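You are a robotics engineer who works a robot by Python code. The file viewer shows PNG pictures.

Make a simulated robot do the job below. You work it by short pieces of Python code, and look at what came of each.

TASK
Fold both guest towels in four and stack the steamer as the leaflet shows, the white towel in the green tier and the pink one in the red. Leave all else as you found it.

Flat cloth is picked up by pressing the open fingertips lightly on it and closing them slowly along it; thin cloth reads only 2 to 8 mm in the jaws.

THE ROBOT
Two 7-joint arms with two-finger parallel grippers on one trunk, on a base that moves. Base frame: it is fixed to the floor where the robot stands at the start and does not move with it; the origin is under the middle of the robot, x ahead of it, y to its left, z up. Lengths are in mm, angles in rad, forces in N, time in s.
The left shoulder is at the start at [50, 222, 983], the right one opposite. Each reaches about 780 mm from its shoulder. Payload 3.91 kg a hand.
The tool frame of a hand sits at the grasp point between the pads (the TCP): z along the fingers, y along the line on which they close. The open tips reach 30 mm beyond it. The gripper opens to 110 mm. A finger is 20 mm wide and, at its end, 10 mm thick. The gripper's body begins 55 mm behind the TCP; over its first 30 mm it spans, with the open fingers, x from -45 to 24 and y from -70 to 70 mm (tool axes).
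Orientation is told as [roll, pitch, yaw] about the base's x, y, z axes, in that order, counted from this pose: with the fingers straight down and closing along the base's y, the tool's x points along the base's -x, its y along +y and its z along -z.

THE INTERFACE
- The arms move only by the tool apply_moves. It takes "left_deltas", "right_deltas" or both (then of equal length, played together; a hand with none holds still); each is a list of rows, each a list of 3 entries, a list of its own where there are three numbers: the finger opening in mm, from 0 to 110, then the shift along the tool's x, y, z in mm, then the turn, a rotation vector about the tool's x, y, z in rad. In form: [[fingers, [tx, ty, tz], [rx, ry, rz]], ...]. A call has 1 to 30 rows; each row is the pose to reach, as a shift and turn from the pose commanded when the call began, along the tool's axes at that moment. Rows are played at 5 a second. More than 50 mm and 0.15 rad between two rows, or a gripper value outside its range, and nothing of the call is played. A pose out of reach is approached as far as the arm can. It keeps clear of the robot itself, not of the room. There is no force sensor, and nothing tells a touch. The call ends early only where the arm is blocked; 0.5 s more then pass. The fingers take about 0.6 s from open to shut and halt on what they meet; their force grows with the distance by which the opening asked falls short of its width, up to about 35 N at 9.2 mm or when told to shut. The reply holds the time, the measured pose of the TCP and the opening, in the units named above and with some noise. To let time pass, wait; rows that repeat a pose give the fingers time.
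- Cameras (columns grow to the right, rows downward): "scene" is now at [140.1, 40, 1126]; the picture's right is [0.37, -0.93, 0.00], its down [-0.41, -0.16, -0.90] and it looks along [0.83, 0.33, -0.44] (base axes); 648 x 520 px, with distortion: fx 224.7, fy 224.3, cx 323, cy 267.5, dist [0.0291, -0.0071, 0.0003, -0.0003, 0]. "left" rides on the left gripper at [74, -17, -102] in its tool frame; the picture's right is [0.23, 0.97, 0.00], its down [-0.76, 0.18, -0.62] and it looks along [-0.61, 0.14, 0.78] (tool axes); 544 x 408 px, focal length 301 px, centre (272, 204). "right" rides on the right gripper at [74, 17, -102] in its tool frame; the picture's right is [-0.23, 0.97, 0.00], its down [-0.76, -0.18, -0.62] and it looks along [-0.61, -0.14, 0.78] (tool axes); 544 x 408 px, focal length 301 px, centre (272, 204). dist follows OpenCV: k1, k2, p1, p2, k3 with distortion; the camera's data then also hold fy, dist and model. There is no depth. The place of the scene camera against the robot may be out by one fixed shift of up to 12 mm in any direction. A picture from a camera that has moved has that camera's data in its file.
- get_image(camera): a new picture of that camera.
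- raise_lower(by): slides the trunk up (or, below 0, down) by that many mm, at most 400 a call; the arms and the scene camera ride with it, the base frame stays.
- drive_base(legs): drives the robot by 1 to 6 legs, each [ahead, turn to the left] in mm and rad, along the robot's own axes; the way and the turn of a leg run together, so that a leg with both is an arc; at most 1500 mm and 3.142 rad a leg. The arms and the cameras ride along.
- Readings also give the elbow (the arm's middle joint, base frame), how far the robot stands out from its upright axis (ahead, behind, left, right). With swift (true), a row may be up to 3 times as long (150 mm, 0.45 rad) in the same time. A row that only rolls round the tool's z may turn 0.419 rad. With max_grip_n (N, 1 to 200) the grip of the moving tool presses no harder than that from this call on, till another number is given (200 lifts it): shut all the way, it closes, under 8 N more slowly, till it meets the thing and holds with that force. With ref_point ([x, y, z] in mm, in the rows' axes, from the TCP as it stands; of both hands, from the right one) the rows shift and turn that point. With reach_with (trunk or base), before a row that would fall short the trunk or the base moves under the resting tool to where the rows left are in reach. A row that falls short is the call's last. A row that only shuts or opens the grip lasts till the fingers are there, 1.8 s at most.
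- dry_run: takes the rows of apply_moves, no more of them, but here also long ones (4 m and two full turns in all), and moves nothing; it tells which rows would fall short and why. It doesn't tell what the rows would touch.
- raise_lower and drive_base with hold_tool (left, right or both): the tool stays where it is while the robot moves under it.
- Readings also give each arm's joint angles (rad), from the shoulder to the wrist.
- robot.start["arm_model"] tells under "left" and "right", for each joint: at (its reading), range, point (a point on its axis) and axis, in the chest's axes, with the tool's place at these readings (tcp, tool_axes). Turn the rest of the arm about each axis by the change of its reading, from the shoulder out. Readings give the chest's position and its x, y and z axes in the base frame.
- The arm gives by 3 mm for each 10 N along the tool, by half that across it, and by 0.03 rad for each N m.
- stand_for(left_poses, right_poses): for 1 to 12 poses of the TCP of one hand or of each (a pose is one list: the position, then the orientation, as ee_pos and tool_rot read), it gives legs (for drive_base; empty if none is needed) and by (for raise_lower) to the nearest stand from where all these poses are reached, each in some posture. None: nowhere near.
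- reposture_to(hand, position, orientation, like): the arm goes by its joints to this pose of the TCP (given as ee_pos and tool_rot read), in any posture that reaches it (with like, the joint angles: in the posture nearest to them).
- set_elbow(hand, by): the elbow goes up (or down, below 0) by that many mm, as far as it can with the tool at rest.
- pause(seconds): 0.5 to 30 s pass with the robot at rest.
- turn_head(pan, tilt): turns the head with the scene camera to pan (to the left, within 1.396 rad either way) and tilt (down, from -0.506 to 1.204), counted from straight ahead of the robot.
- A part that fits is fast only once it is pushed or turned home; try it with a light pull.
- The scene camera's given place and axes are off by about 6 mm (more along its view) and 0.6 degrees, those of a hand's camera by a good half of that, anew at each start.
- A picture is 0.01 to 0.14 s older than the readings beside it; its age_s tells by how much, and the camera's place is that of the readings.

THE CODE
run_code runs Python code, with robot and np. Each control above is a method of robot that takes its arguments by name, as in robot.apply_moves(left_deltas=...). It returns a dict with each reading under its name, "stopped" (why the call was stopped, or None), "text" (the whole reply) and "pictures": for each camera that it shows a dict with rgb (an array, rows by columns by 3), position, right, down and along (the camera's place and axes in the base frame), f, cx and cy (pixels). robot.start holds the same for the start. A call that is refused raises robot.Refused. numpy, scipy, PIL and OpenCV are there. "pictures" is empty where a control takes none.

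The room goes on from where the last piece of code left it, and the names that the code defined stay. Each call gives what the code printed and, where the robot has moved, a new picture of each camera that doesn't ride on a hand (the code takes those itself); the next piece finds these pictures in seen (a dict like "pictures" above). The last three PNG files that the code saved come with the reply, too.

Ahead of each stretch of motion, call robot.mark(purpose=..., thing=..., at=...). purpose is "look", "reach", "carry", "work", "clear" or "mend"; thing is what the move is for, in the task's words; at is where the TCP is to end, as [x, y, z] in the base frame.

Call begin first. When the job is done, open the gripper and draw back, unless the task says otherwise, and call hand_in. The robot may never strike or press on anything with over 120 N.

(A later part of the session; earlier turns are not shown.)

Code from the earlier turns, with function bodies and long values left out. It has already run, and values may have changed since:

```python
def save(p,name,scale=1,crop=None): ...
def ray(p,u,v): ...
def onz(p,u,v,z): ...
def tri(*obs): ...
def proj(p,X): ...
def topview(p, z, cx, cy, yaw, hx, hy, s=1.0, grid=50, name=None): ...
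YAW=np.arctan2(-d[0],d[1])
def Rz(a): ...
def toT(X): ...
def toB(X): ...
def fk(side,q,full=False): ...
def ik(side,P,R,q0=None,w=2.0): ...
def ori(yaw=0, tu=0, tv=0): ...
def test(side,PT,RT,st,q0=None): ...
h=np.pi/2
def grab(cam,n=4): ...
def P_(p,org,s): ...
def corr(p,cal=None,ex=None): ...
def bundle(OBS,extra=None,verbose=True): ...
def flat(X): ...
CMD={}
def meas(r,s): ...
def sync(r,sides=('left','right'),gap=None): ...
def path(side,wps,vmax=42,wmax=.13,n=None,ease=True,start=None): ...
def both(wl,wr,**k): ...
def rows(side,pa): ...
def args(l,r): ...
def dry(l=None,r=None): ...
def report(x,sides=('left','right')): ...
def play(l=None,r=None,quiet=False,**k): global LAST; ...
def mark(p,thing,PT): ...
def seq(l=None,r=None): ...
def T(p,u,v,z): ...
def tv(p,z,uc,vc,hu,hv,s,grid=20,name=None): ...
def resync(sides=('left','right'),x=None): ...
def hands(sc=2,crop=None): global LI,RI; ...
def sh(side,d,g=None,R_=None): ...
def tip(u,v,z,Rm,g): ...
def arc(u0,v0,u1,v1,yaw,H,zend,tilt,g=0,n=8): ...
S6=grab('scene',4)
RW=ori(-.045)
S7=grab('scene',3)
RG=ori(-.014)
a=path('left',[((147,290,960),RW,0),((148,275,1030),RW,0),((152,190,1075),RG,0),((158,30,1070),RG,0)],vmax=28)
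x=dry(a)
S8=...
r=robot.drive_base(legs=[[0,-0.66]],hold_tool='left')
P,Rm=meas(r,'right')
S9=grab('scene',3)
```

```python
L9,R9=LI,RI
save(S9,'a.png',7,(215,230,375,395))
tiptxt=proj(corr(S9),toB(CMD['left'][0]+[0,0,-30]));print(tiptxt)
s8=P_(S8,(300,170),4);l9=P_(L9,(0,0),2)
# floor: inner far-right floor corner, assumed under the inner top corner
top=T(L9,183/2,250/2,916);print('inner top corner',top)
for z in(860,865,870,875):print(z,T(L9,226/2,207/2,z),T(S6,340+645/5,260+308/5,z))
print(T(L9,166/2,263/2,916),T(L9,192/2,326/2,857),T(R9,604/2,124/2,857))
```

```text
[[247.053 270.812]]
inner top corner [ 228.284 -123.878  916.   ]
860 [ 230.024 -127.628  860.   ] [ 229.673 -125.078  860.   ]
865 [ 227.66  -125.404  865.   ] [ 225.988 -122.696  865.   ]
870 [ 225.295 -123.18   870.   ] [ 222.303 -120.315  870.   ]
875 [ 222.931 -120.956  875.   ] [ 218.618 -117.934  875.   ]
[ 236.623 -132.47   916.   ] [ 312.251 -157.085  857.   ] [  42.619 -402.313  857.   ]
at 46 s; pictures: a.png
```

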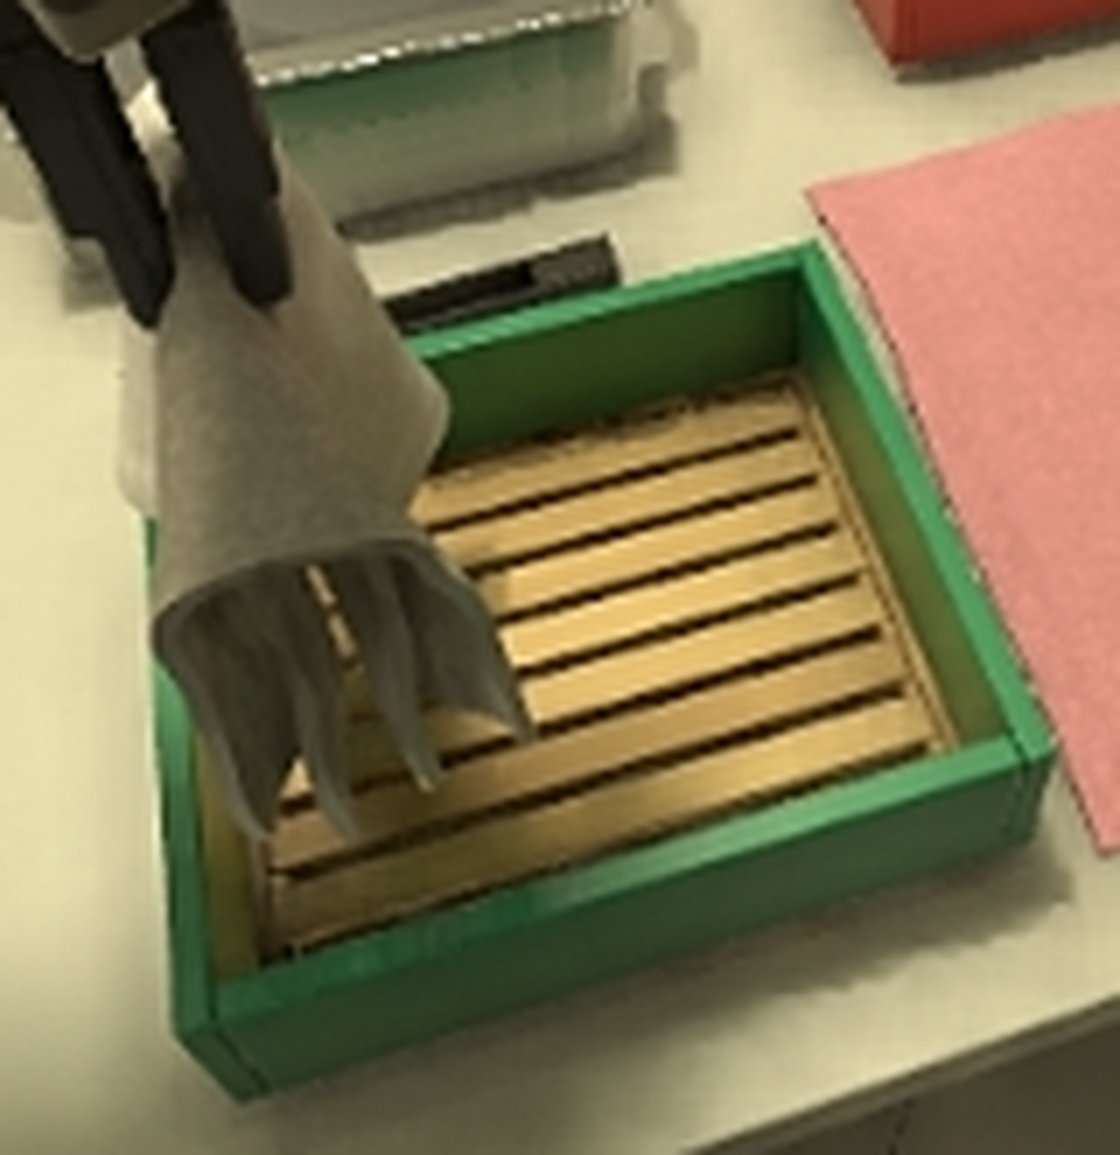

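```python
s9=P_(S9,(215,230),7)
def tr(*o):
    X,e=tri(*[(corr(p),u,v) for p,u,v in o]);return toT(X).round(1),e.round(1)
for a_,b_ in [((292,672),(268,840)),((332,712),(352,836)),((383,714),(427,792)),((455,722),(533,742)),((292,468),(125,500))]:
    print(tr(s8(*a_),s9(*b_)))
print(tr(s9(448,415),l9(435,262)),tr(s8(292,468),l9(640,285)))
```

```text
(array([ 94.2,  55.4, 924.1]), array([2.7, 2.7]))
(array([ 87.1,  37. , 921.4]), array([0.1, 0.1]))
(array([ 90.3,  18.4, 925.7]), array([0.6, 0.6]))
(array([ 93.8,  -7.7, 928.8]), array([1.6, 1.6]))
(array([183.5,  75.3, 944.5]), array([1.4, 1.4]))
(array([214.7, -10.1, 903.3]), array([3.1, 3.1])) (array([188.6,  75.8, 941.2]), array([0.7, 0.7]))
at 46 s; pictures: none, as the robot has not moved
```

```python
def oriv(tv_,yaw=-.014,tu=0): return Rz(yaw)@ori(0,tu,tv_)
wl=[tip(157,22,1020,oriv(.45),0),tip(158,18,985,oriv(.8),0)]
a=path('left',wl,vmax=20)
x=dry(a+[tip(158,-40,950,oriv(.75),0),tip(158,-76,888,oriv(.35),0)])
if x['text'].startswith('every'):
    mark('carry','white towel',tip(158,-76,888,oriv(.35),0)[0])
    play(a);hands()
    S10=grab('scene',2);S10['cam']='scene';save(S10,'r.png',6,(205,230,385,400))
```

```text
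every row is in reach
left at [ 157.7   -3.8 1006.5] err [-0.  -0.3  0.6] rot [-0.004 -0.006 -0.01 ] gap 8.1 q [ 1.91 -0.02 -2.11  1.57 -1.09  1.85 -1.45] elb [ 173.  114. 1274.]
t 48.3 stopped None chest [-205.2   34.2 1183.2]
at 49 s; pictures: scene, l.png, r.png
```

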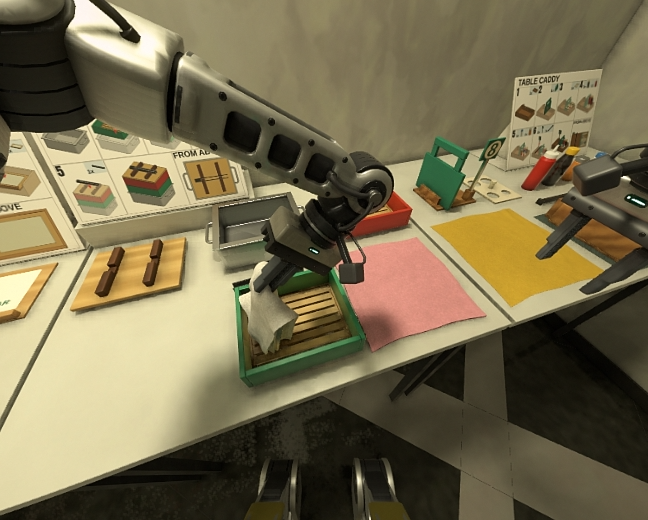

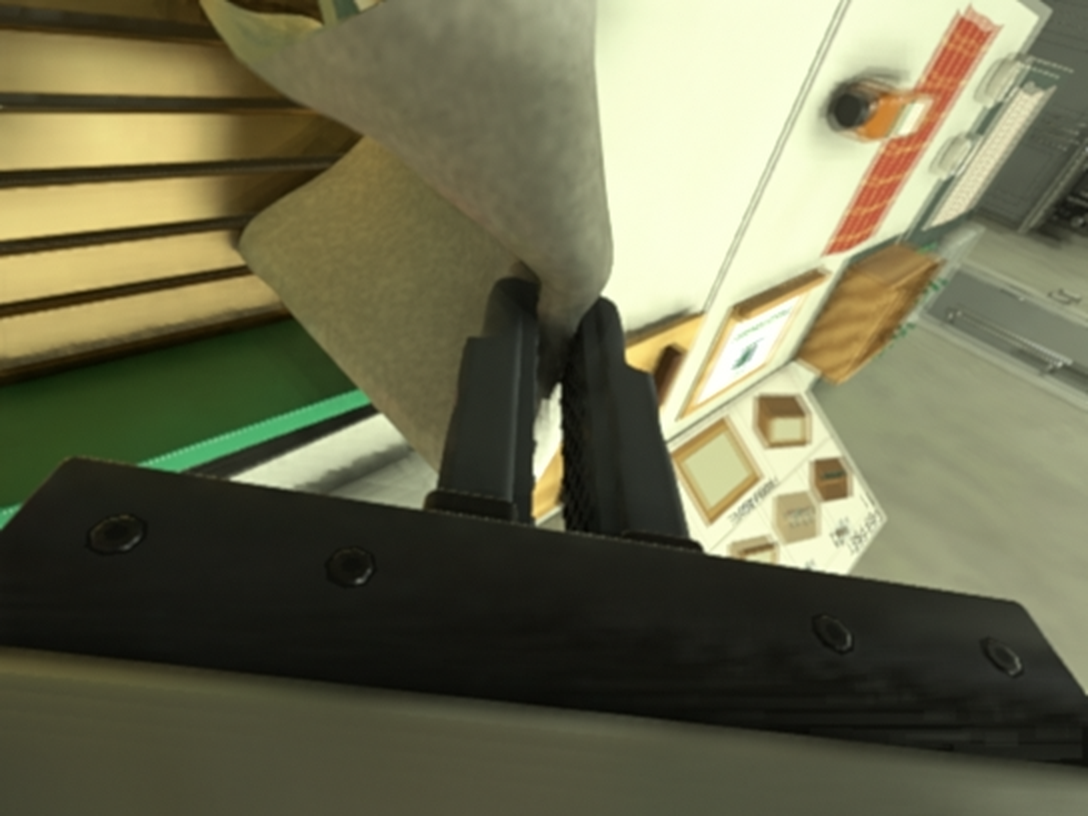

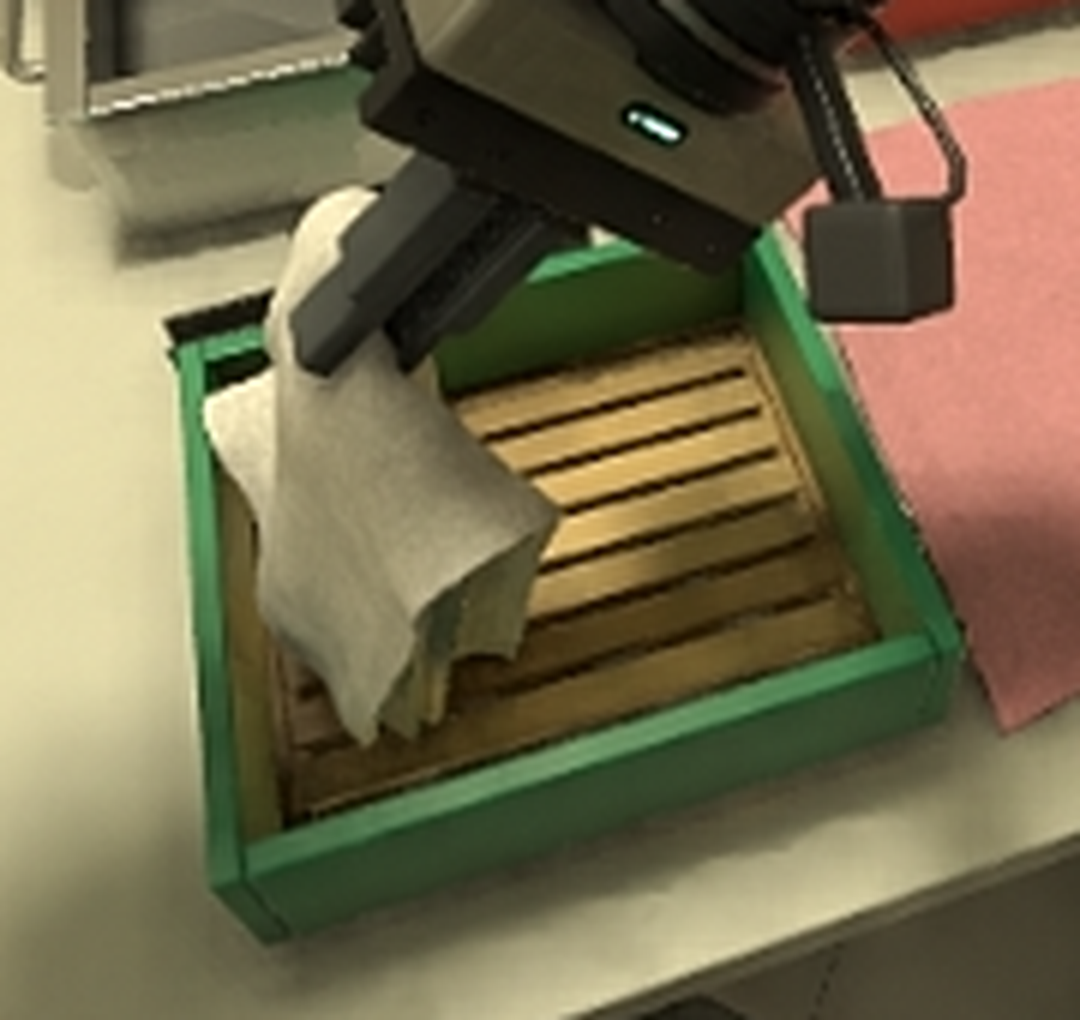

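```python
wl=[tip(158,28,1035,oriv(.35),0),tip(158,75,1055,oriv(.05),0),tip(158,135,1040,oriv(0),0),tip(158,138,1000,oriv(0),0),tip(158,100,978,oriv(.05),0),tip(158,50,962,oriv(.15),0),tip(158,0,938,oriv(.25),0),tip(158,-45,914,oriv(.3),0),tip(158,-74,897,oriv(.3),0)]
a=path('left',wl[:3],vmax=30)+path('left',wl[3:],start=wl[2],vmax=18)
print(len(a));x=dry(a)
if x['text'].startswith('every'):
    mark('carry','white towel',wl[-1][0])
    play(a);hands()
    S10=grab('scene',2);S10['cam']='scene';save(S10,'r.png',6,(205,230,385,400))
```

```text
26
every row is in reach
left at [158.  -83.4 927.4] err [ 0.2 -0.6  1.7] rot [-0.01  -0.003  0.001] gap 8.1 q [ 1.73  0.03 -2.    1.55 -1.34  1.44 -1.4 ] elb [ 191.  128. 1223.]
t 54.4 stopped None chest [-205.5   33.  1182.3]
at 54 s; pictures: scene, l.png, r.png
```

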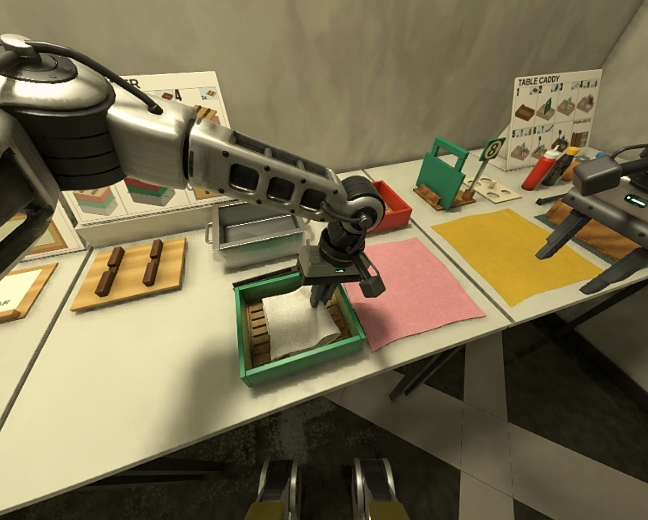

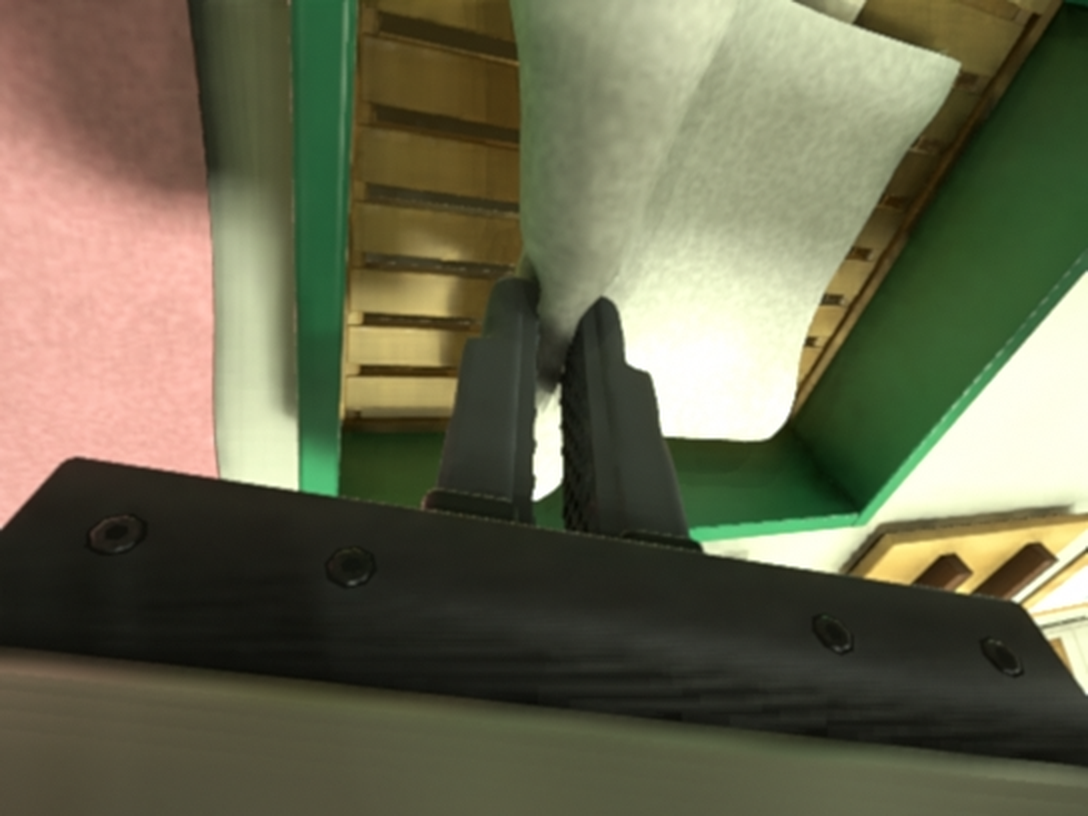

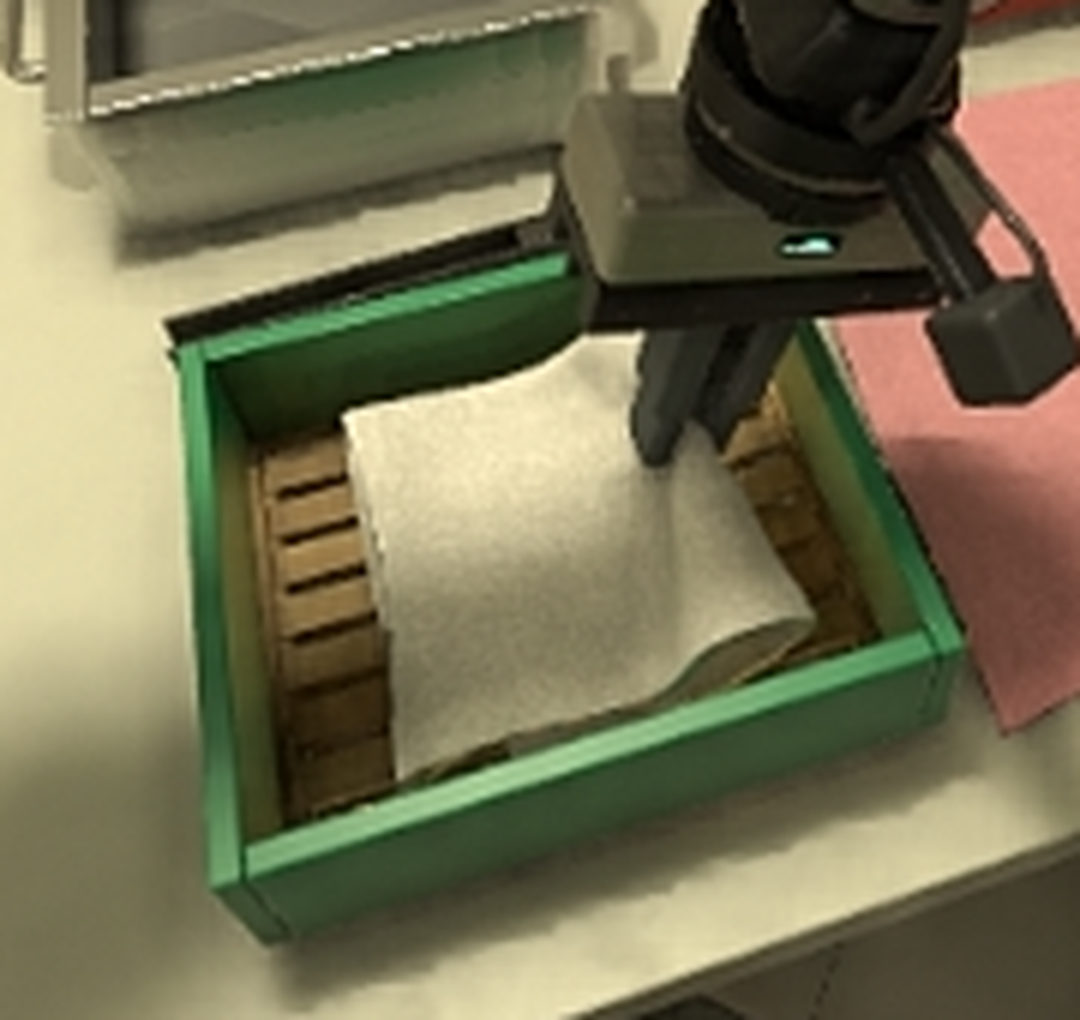

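```python
s10=P_(S10,(205,230),6);l10=P_(LI,(0,0),2)
print('top near',tr(s10(398,778),l10(961,65)))
print('top far',tr(s10(343,416),l10(785,432)))
for z in(868,872,876):print(z,T(*l10(853,22),z),T(*l10(961,65),z),T(*s10(510,740),z),T(*s10(815,620),z+10))
save(LI,'l.png',4,(290,0,544,240))
```

```text
top near (array([ 86.9,  35.6, 876.9]), array([0.4, 0.4]))
top far (array([204.4,  30.3, 896.8]), array([0.5, 0.5]))
868 [ 84.812   2.921 868.   ] [ 87.564  46.152 868.   ] [ 90.248   2.052 868.   ] [ 91.706 -98.529 878.   ]
872 [ 84.765  -0.528 872.   ] [ 87.445  41.572 872.   ] [ 88.585   1.945 872.   ] [ 89.987 -97.642 882.   ]
876 [ 84.718  -3.977 876.   ] [ 87.326  36.992 876.   ] [ 86.922   1.838 876.   ] [ 88.269 -96.756 886.   ]
at 54 s; pictures: l.png
```

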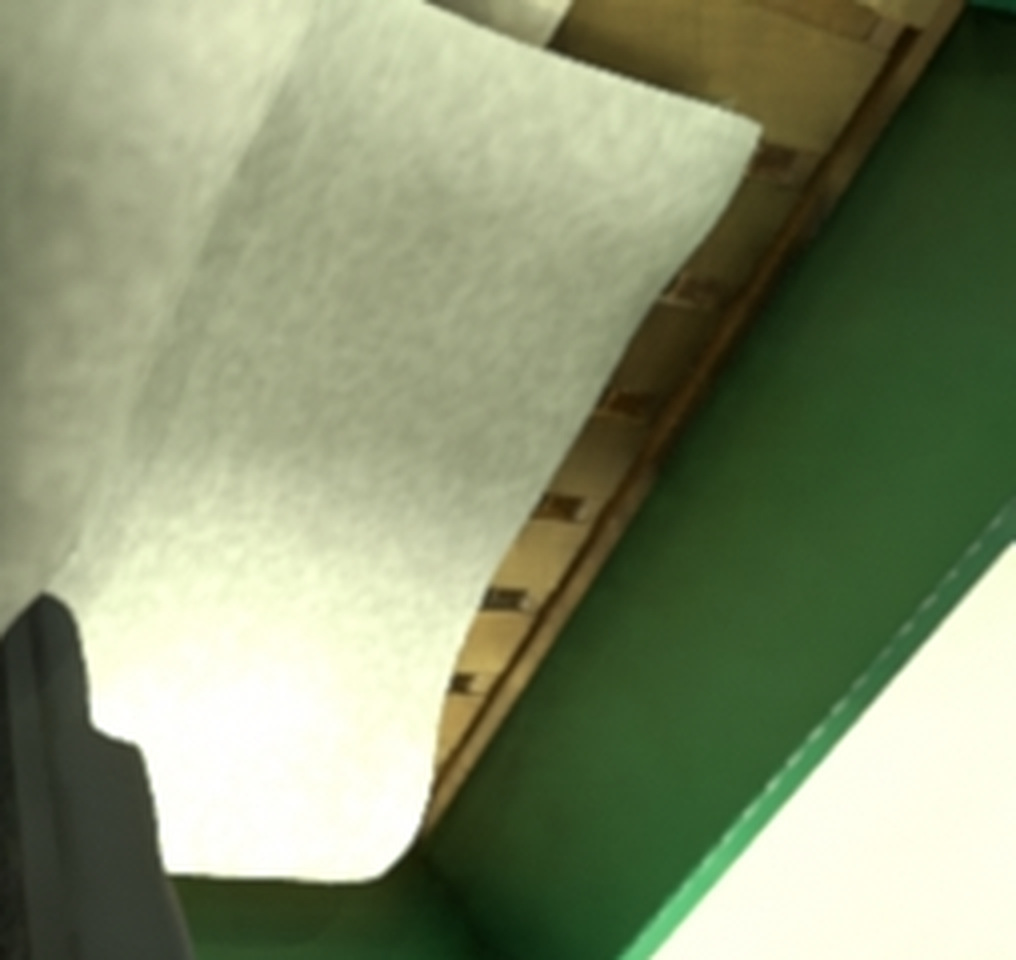

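```python
mark('carry','white towel',tip(158,-91,879,oriv(.06),0)[0])
a=path('left',[tip(158,-79,884,oriv(.2),0),tip(158,-91,879,oriv(.06),0)],vmax=8,wmax=.08)
play(a);hands()
l10=P_(LI,(0,0),2)
S10=grab('scene',2);S10['cam']='scene';save(S10,'r.png',6,(205,230,385,400))
```

```text
left at [157.4 -92.9 909.4] err [-0.6 -0.1  0.5] rot [-0.001 -0.001  0.002] gap 8.1 q [ 1.7   0.15 -1.99  1.68 -1.47  1.22 -1.35] elb [ 200.  157. 1212.]
t 55.8 stopped None chest [-205.6   33.  1182.3]
at 56 s; pictures: scene, l.png, r.png
```

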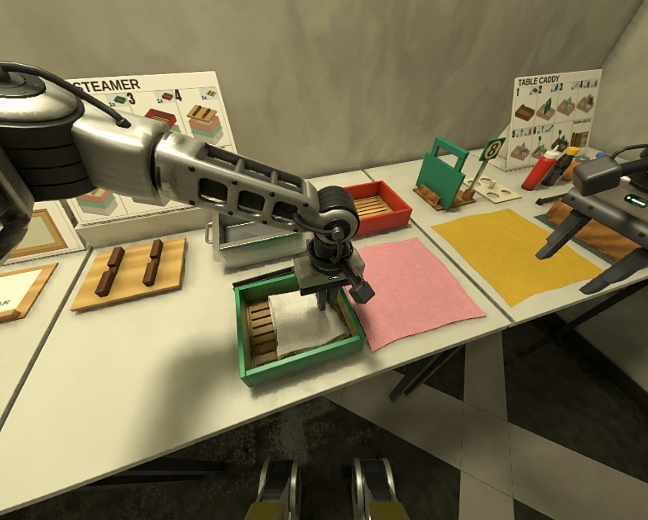

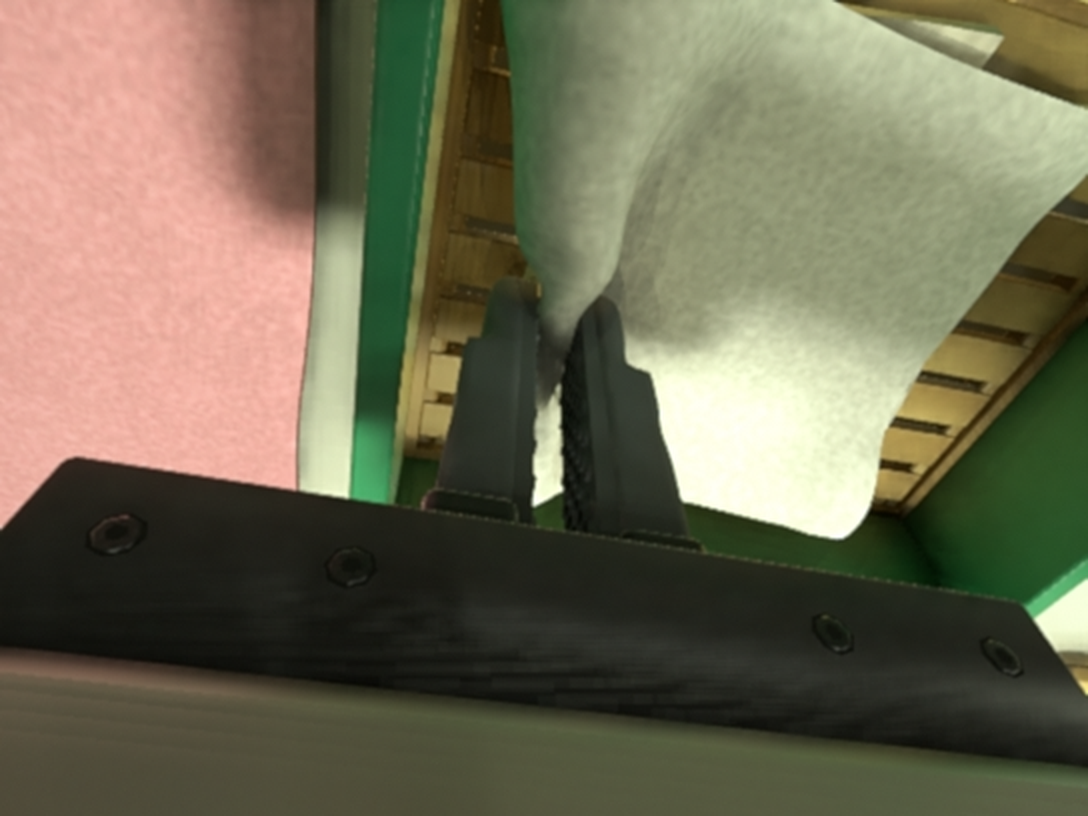

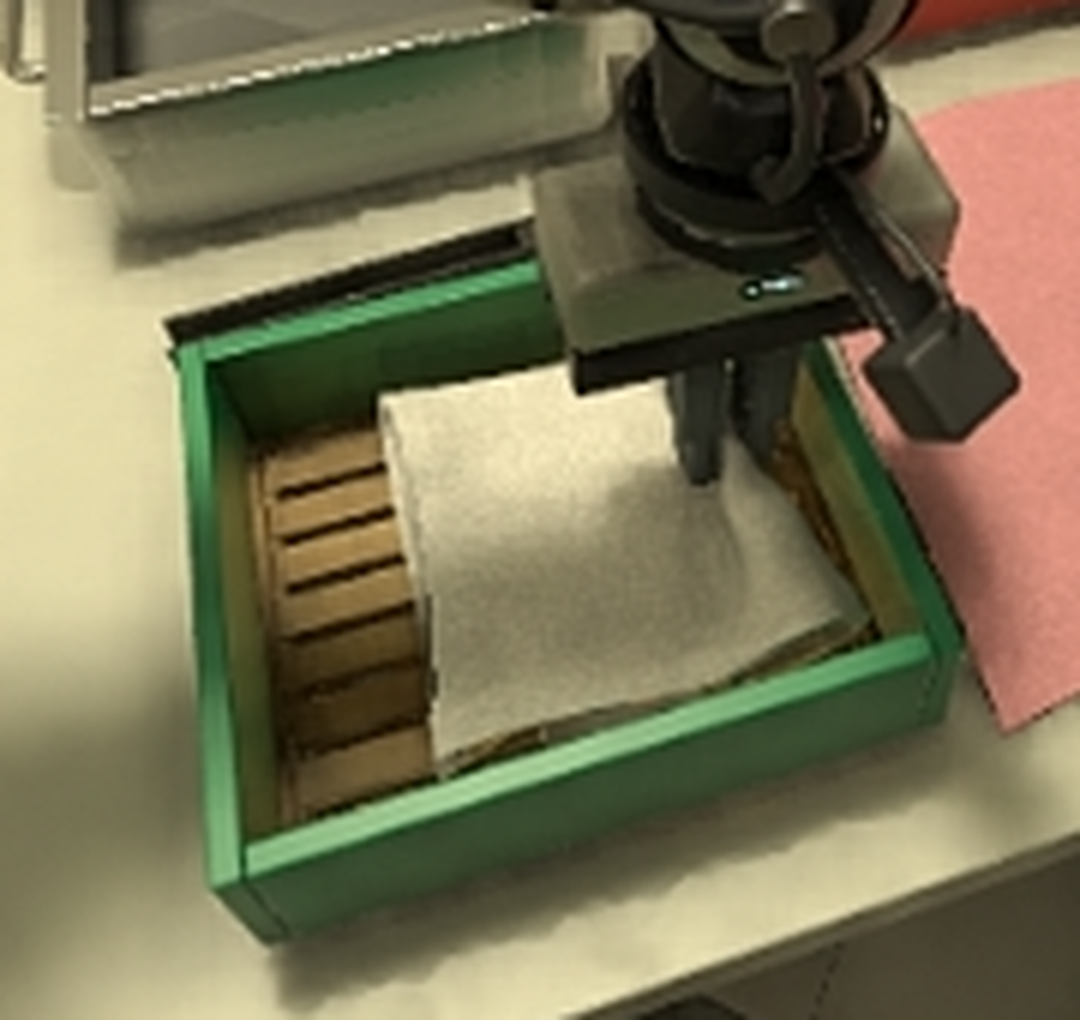

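```python
print(T(LI,1003/2,36/2,869),T(S10,205+437/6,230+770/6,877),T(LI,850/2,535/2,890))
mark('clear','white towel',(165,-70,1000))
P0=CMD['left'][0]
a=[sh('left',(0,3,1),16),sh('left',(0,7,7),26),sh('left',(0,9,24),30)]
a+=path('left',[((165,-65,1000),ori(-.014),45)],start=a[-1],vmax=30)
play(a);hands()
S10=grab('scene',2);S10['cam']='scene';save(S10,'r.png',6,(205,230,385,400))
```

```text
[ 80.349  -9.637 869.   ] [ 84.844  24.18  877.   ] [215.143  22.899 890.   ]
left at [165.8 -64.5 999.8] err [ 0.8  0.5 -0.2] rot [ 0.002 -0.005 -0.001] gap 45.2 q [ 1.87  0.32 -1.88  1.84 -1.35  1.3  -1.39] elb [ 204.  213. 1265.]
t 57.6 stopped None chest [-205.5   32.9 1182.5]
at 58 s; pictures: scene, l.png, r.png
```

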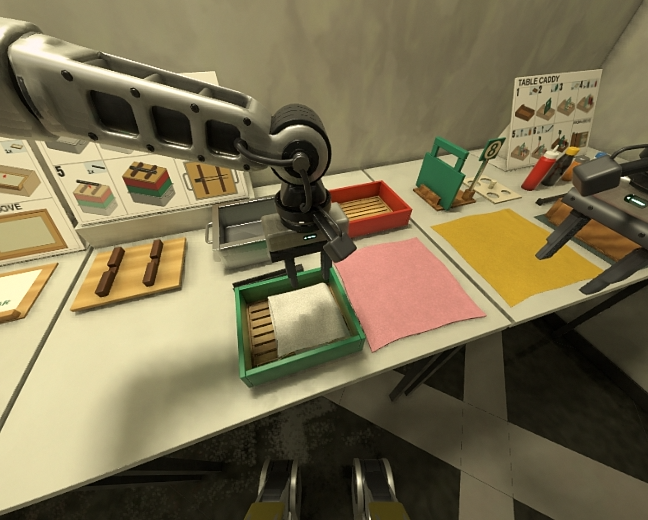

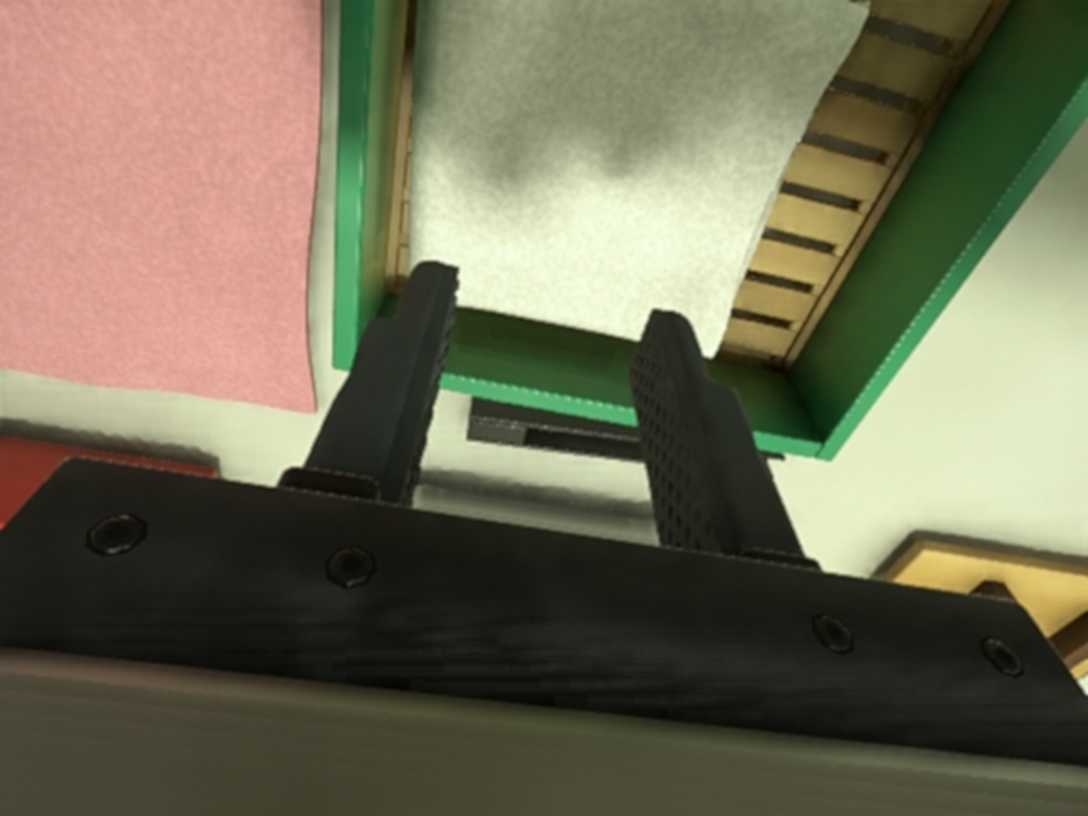

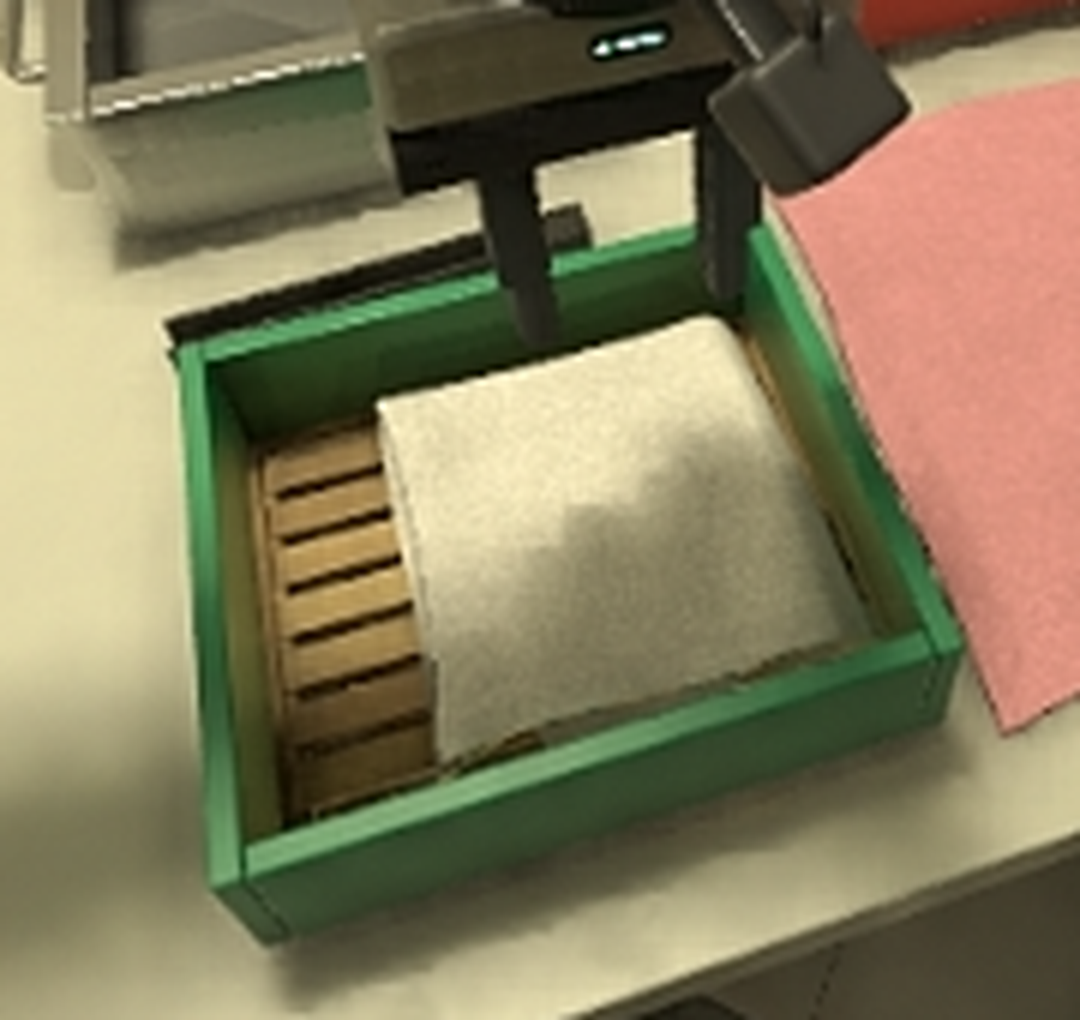

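```python
L11=LI;S11=S10
s10=P_(S10,(205,230),6);l10=P_(LI,(0,0),2)
print(tr(s10(440,770),l10(867,5)),tr(s10(378,402),l10(712,356)))
tv(L11,880,150,-25,100,120,4,name='a.png');tv(S11,880,150,-25,100,120,4,name='b.png')
```

```text
(array([ 87.5,  23.9, 870.6]), array([0.2, 0.2])) (array([214.8,  18.9, 887.6]), array([0.9, 0.9]))
at 58 s; pictures: a.png, b.png
```

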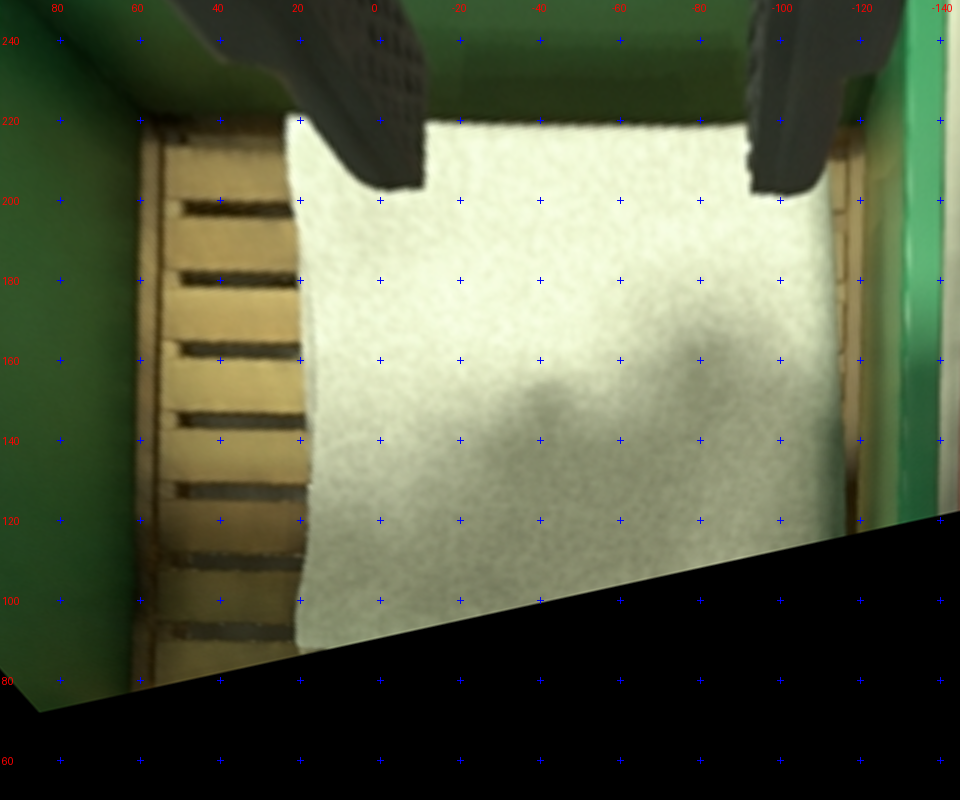

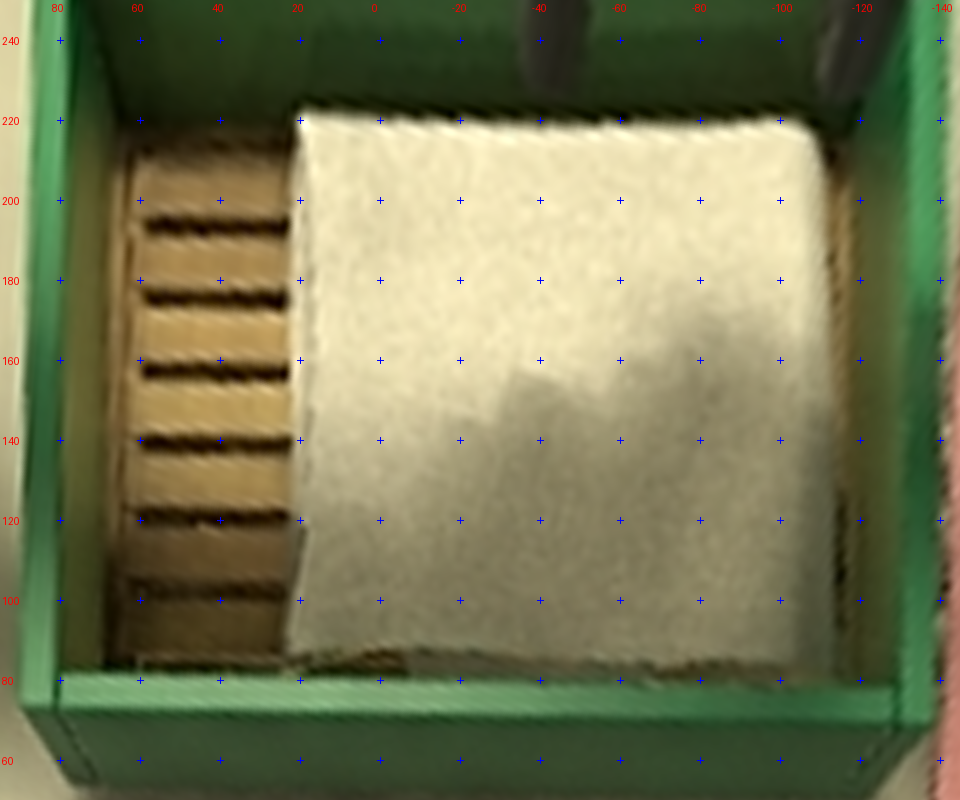

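```python
for a_,b_ in [((278,495),(792,326)),((283,542),(811,289)),((288,590),(834,249)),((293,640),(858,205)),((298,695),(886,158))]:
    print(tr(s10(*a_),l10(*b_)))
print(tr(s10(177,348),l10(830,459)),tr(s10(770,224),l10(333,367)))
```

```text
(array([206.4,  60.9, 861.6]), array([1., 1.]))
(array([188.2,  61.8, 859.2]), array([0.8, 0.8]))
(array([168.9,  62.2, 859.5]), array([0.6, 0.6]))
(array([149.9,  62.5, 859.3]), array([0.1, 0.1]))
(array([130.7,  63.4, 859.1]), array([0.3, 0.3]))
(array([239.9,  77.8, 913.2]), array([0.4, 0.4])) (array([ 274.7, -148.9,  859. ]), array([3.6, 3.6]))
at 58 s; pictures: none, as the robot has not moved
```

```python
RN=ori(h-.014)
wl=[((150,15,985),ori(1.0),65),((143,42,940),RN,76),((143,42,893.8),RN,76)]
a=path('left',wl,vmax=30,wmax=.14)
b_=path('left',[((143,9,893.8),RN,76)],start=wl[-1],vmax=7)
x=dry(a+b_)
if x['text'].startswith('every'):
    mark('mend','white towel',(143,9,894))
    play(a);hands();L12=LI;save(LI,'r.png',2)
    play(b_);LI=grab('left',2);LI['cam']='left';save(LI,'l.png',2)
```

```text
every row is in reach
left at [145.   42.  893.4] err [ 2.   0.  -0.4] rot [-0.001  0.003 -0.001] gap 75.6 q [ 1.81  0.55 -2.22  2.15 -1.68  1.02  0.3 ] elb [ 203.  280. 1232.]
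t 61.0 stopped None chest [-205.5   33.8 1181.8]
left at [144.9  10.1 894.2] err [1.9 1.1 0.4] rot [-0.001  0.002 -0.001] gap 75.6 q [ 1.78  0.45 -2.16  2.07 -1.63  1.04  0.32] elb [ 204.  253. 1232.]
t 62.6 stopped None chest [-205.6   33.8 1181.8]
at 63 s; pictures: scene, r.png, l.png
```

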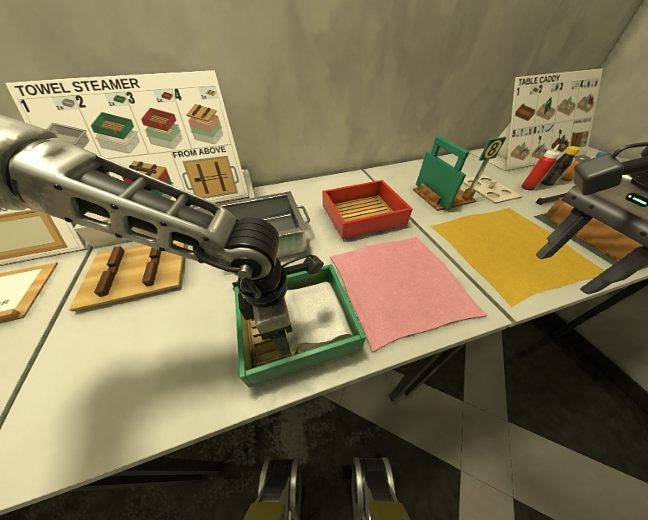

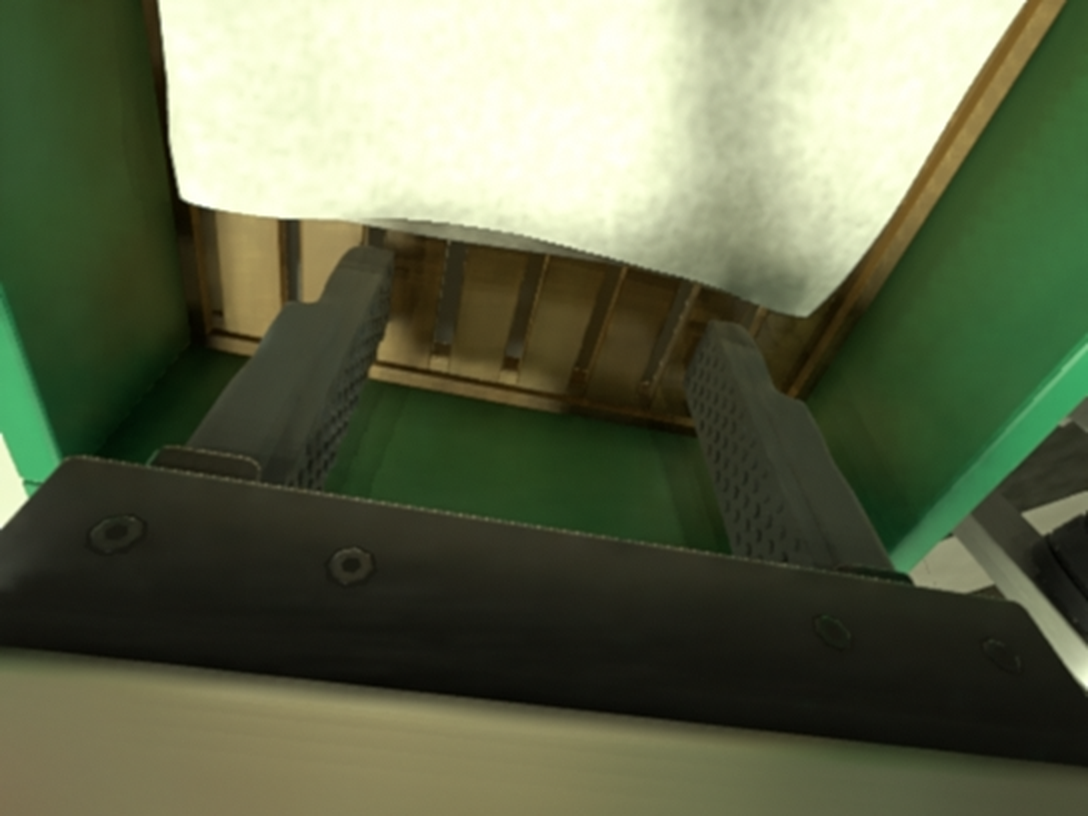

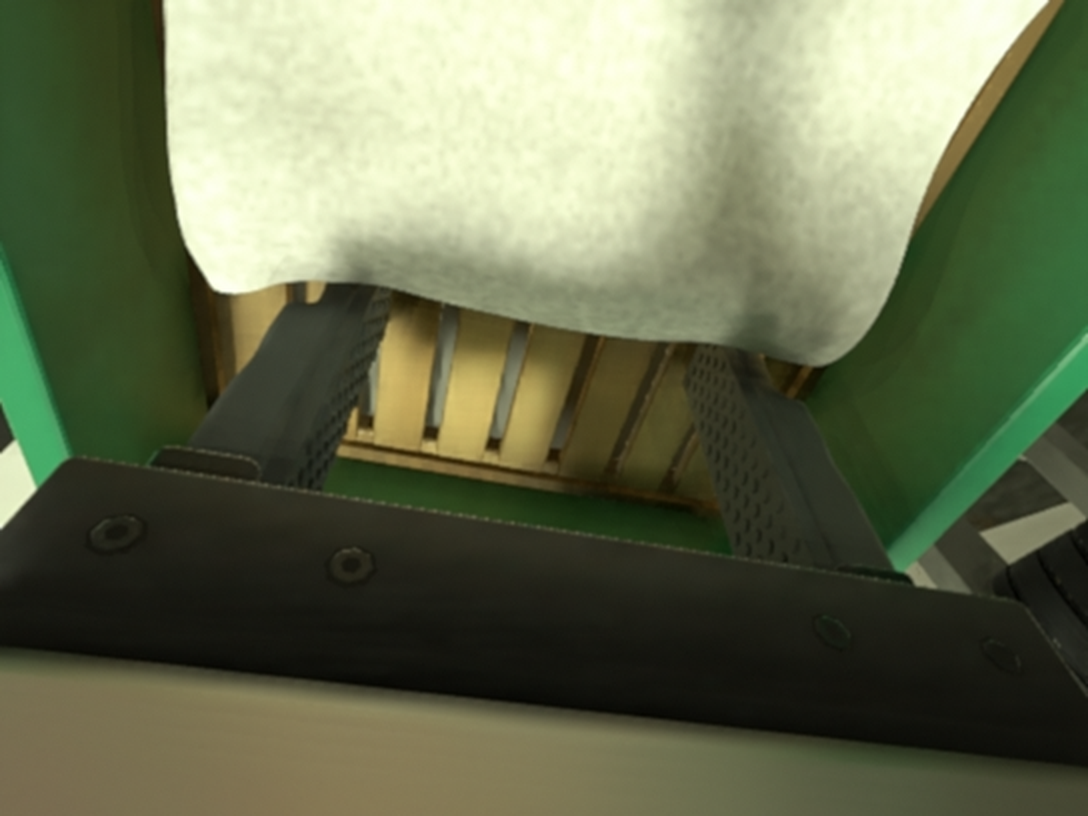

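```python
S12=grab('scene',2);S12['cam']='scene';save(S12,'a.png',6,(205,230,385,400))
mark('clear','white towel',(150,25,975))
a=path('left',[((143,38,894),RN,76)],vmax=12,ease=False)
a+=path('left',[((143,42,925),RN,70),((155,20,985),RN,55)],start=a[-1],vmax=30)
play(a)
LI=grab('left',2);LI['cam']='left';save(LI,'l.png',2)
S13=grab('scene',2);S13['cam']='scene';save(S13,'b.png',6,(205,230,385,400))
```

```text
left at [157.2  20.3 987.2] err [2.2 0.3 2.2] rot [-0.001 -0.002 -0.002] gap 54.7 q [ 1.99  0.56 -2.05  2.12 -1.38  1.18  0.18] elb [ 189.  288. 1281.]
t 64.5 stopped None chest [-205.5   33.8 1181.9]
at 65 s; pictures: scene, a.png, l.png, b.png
```

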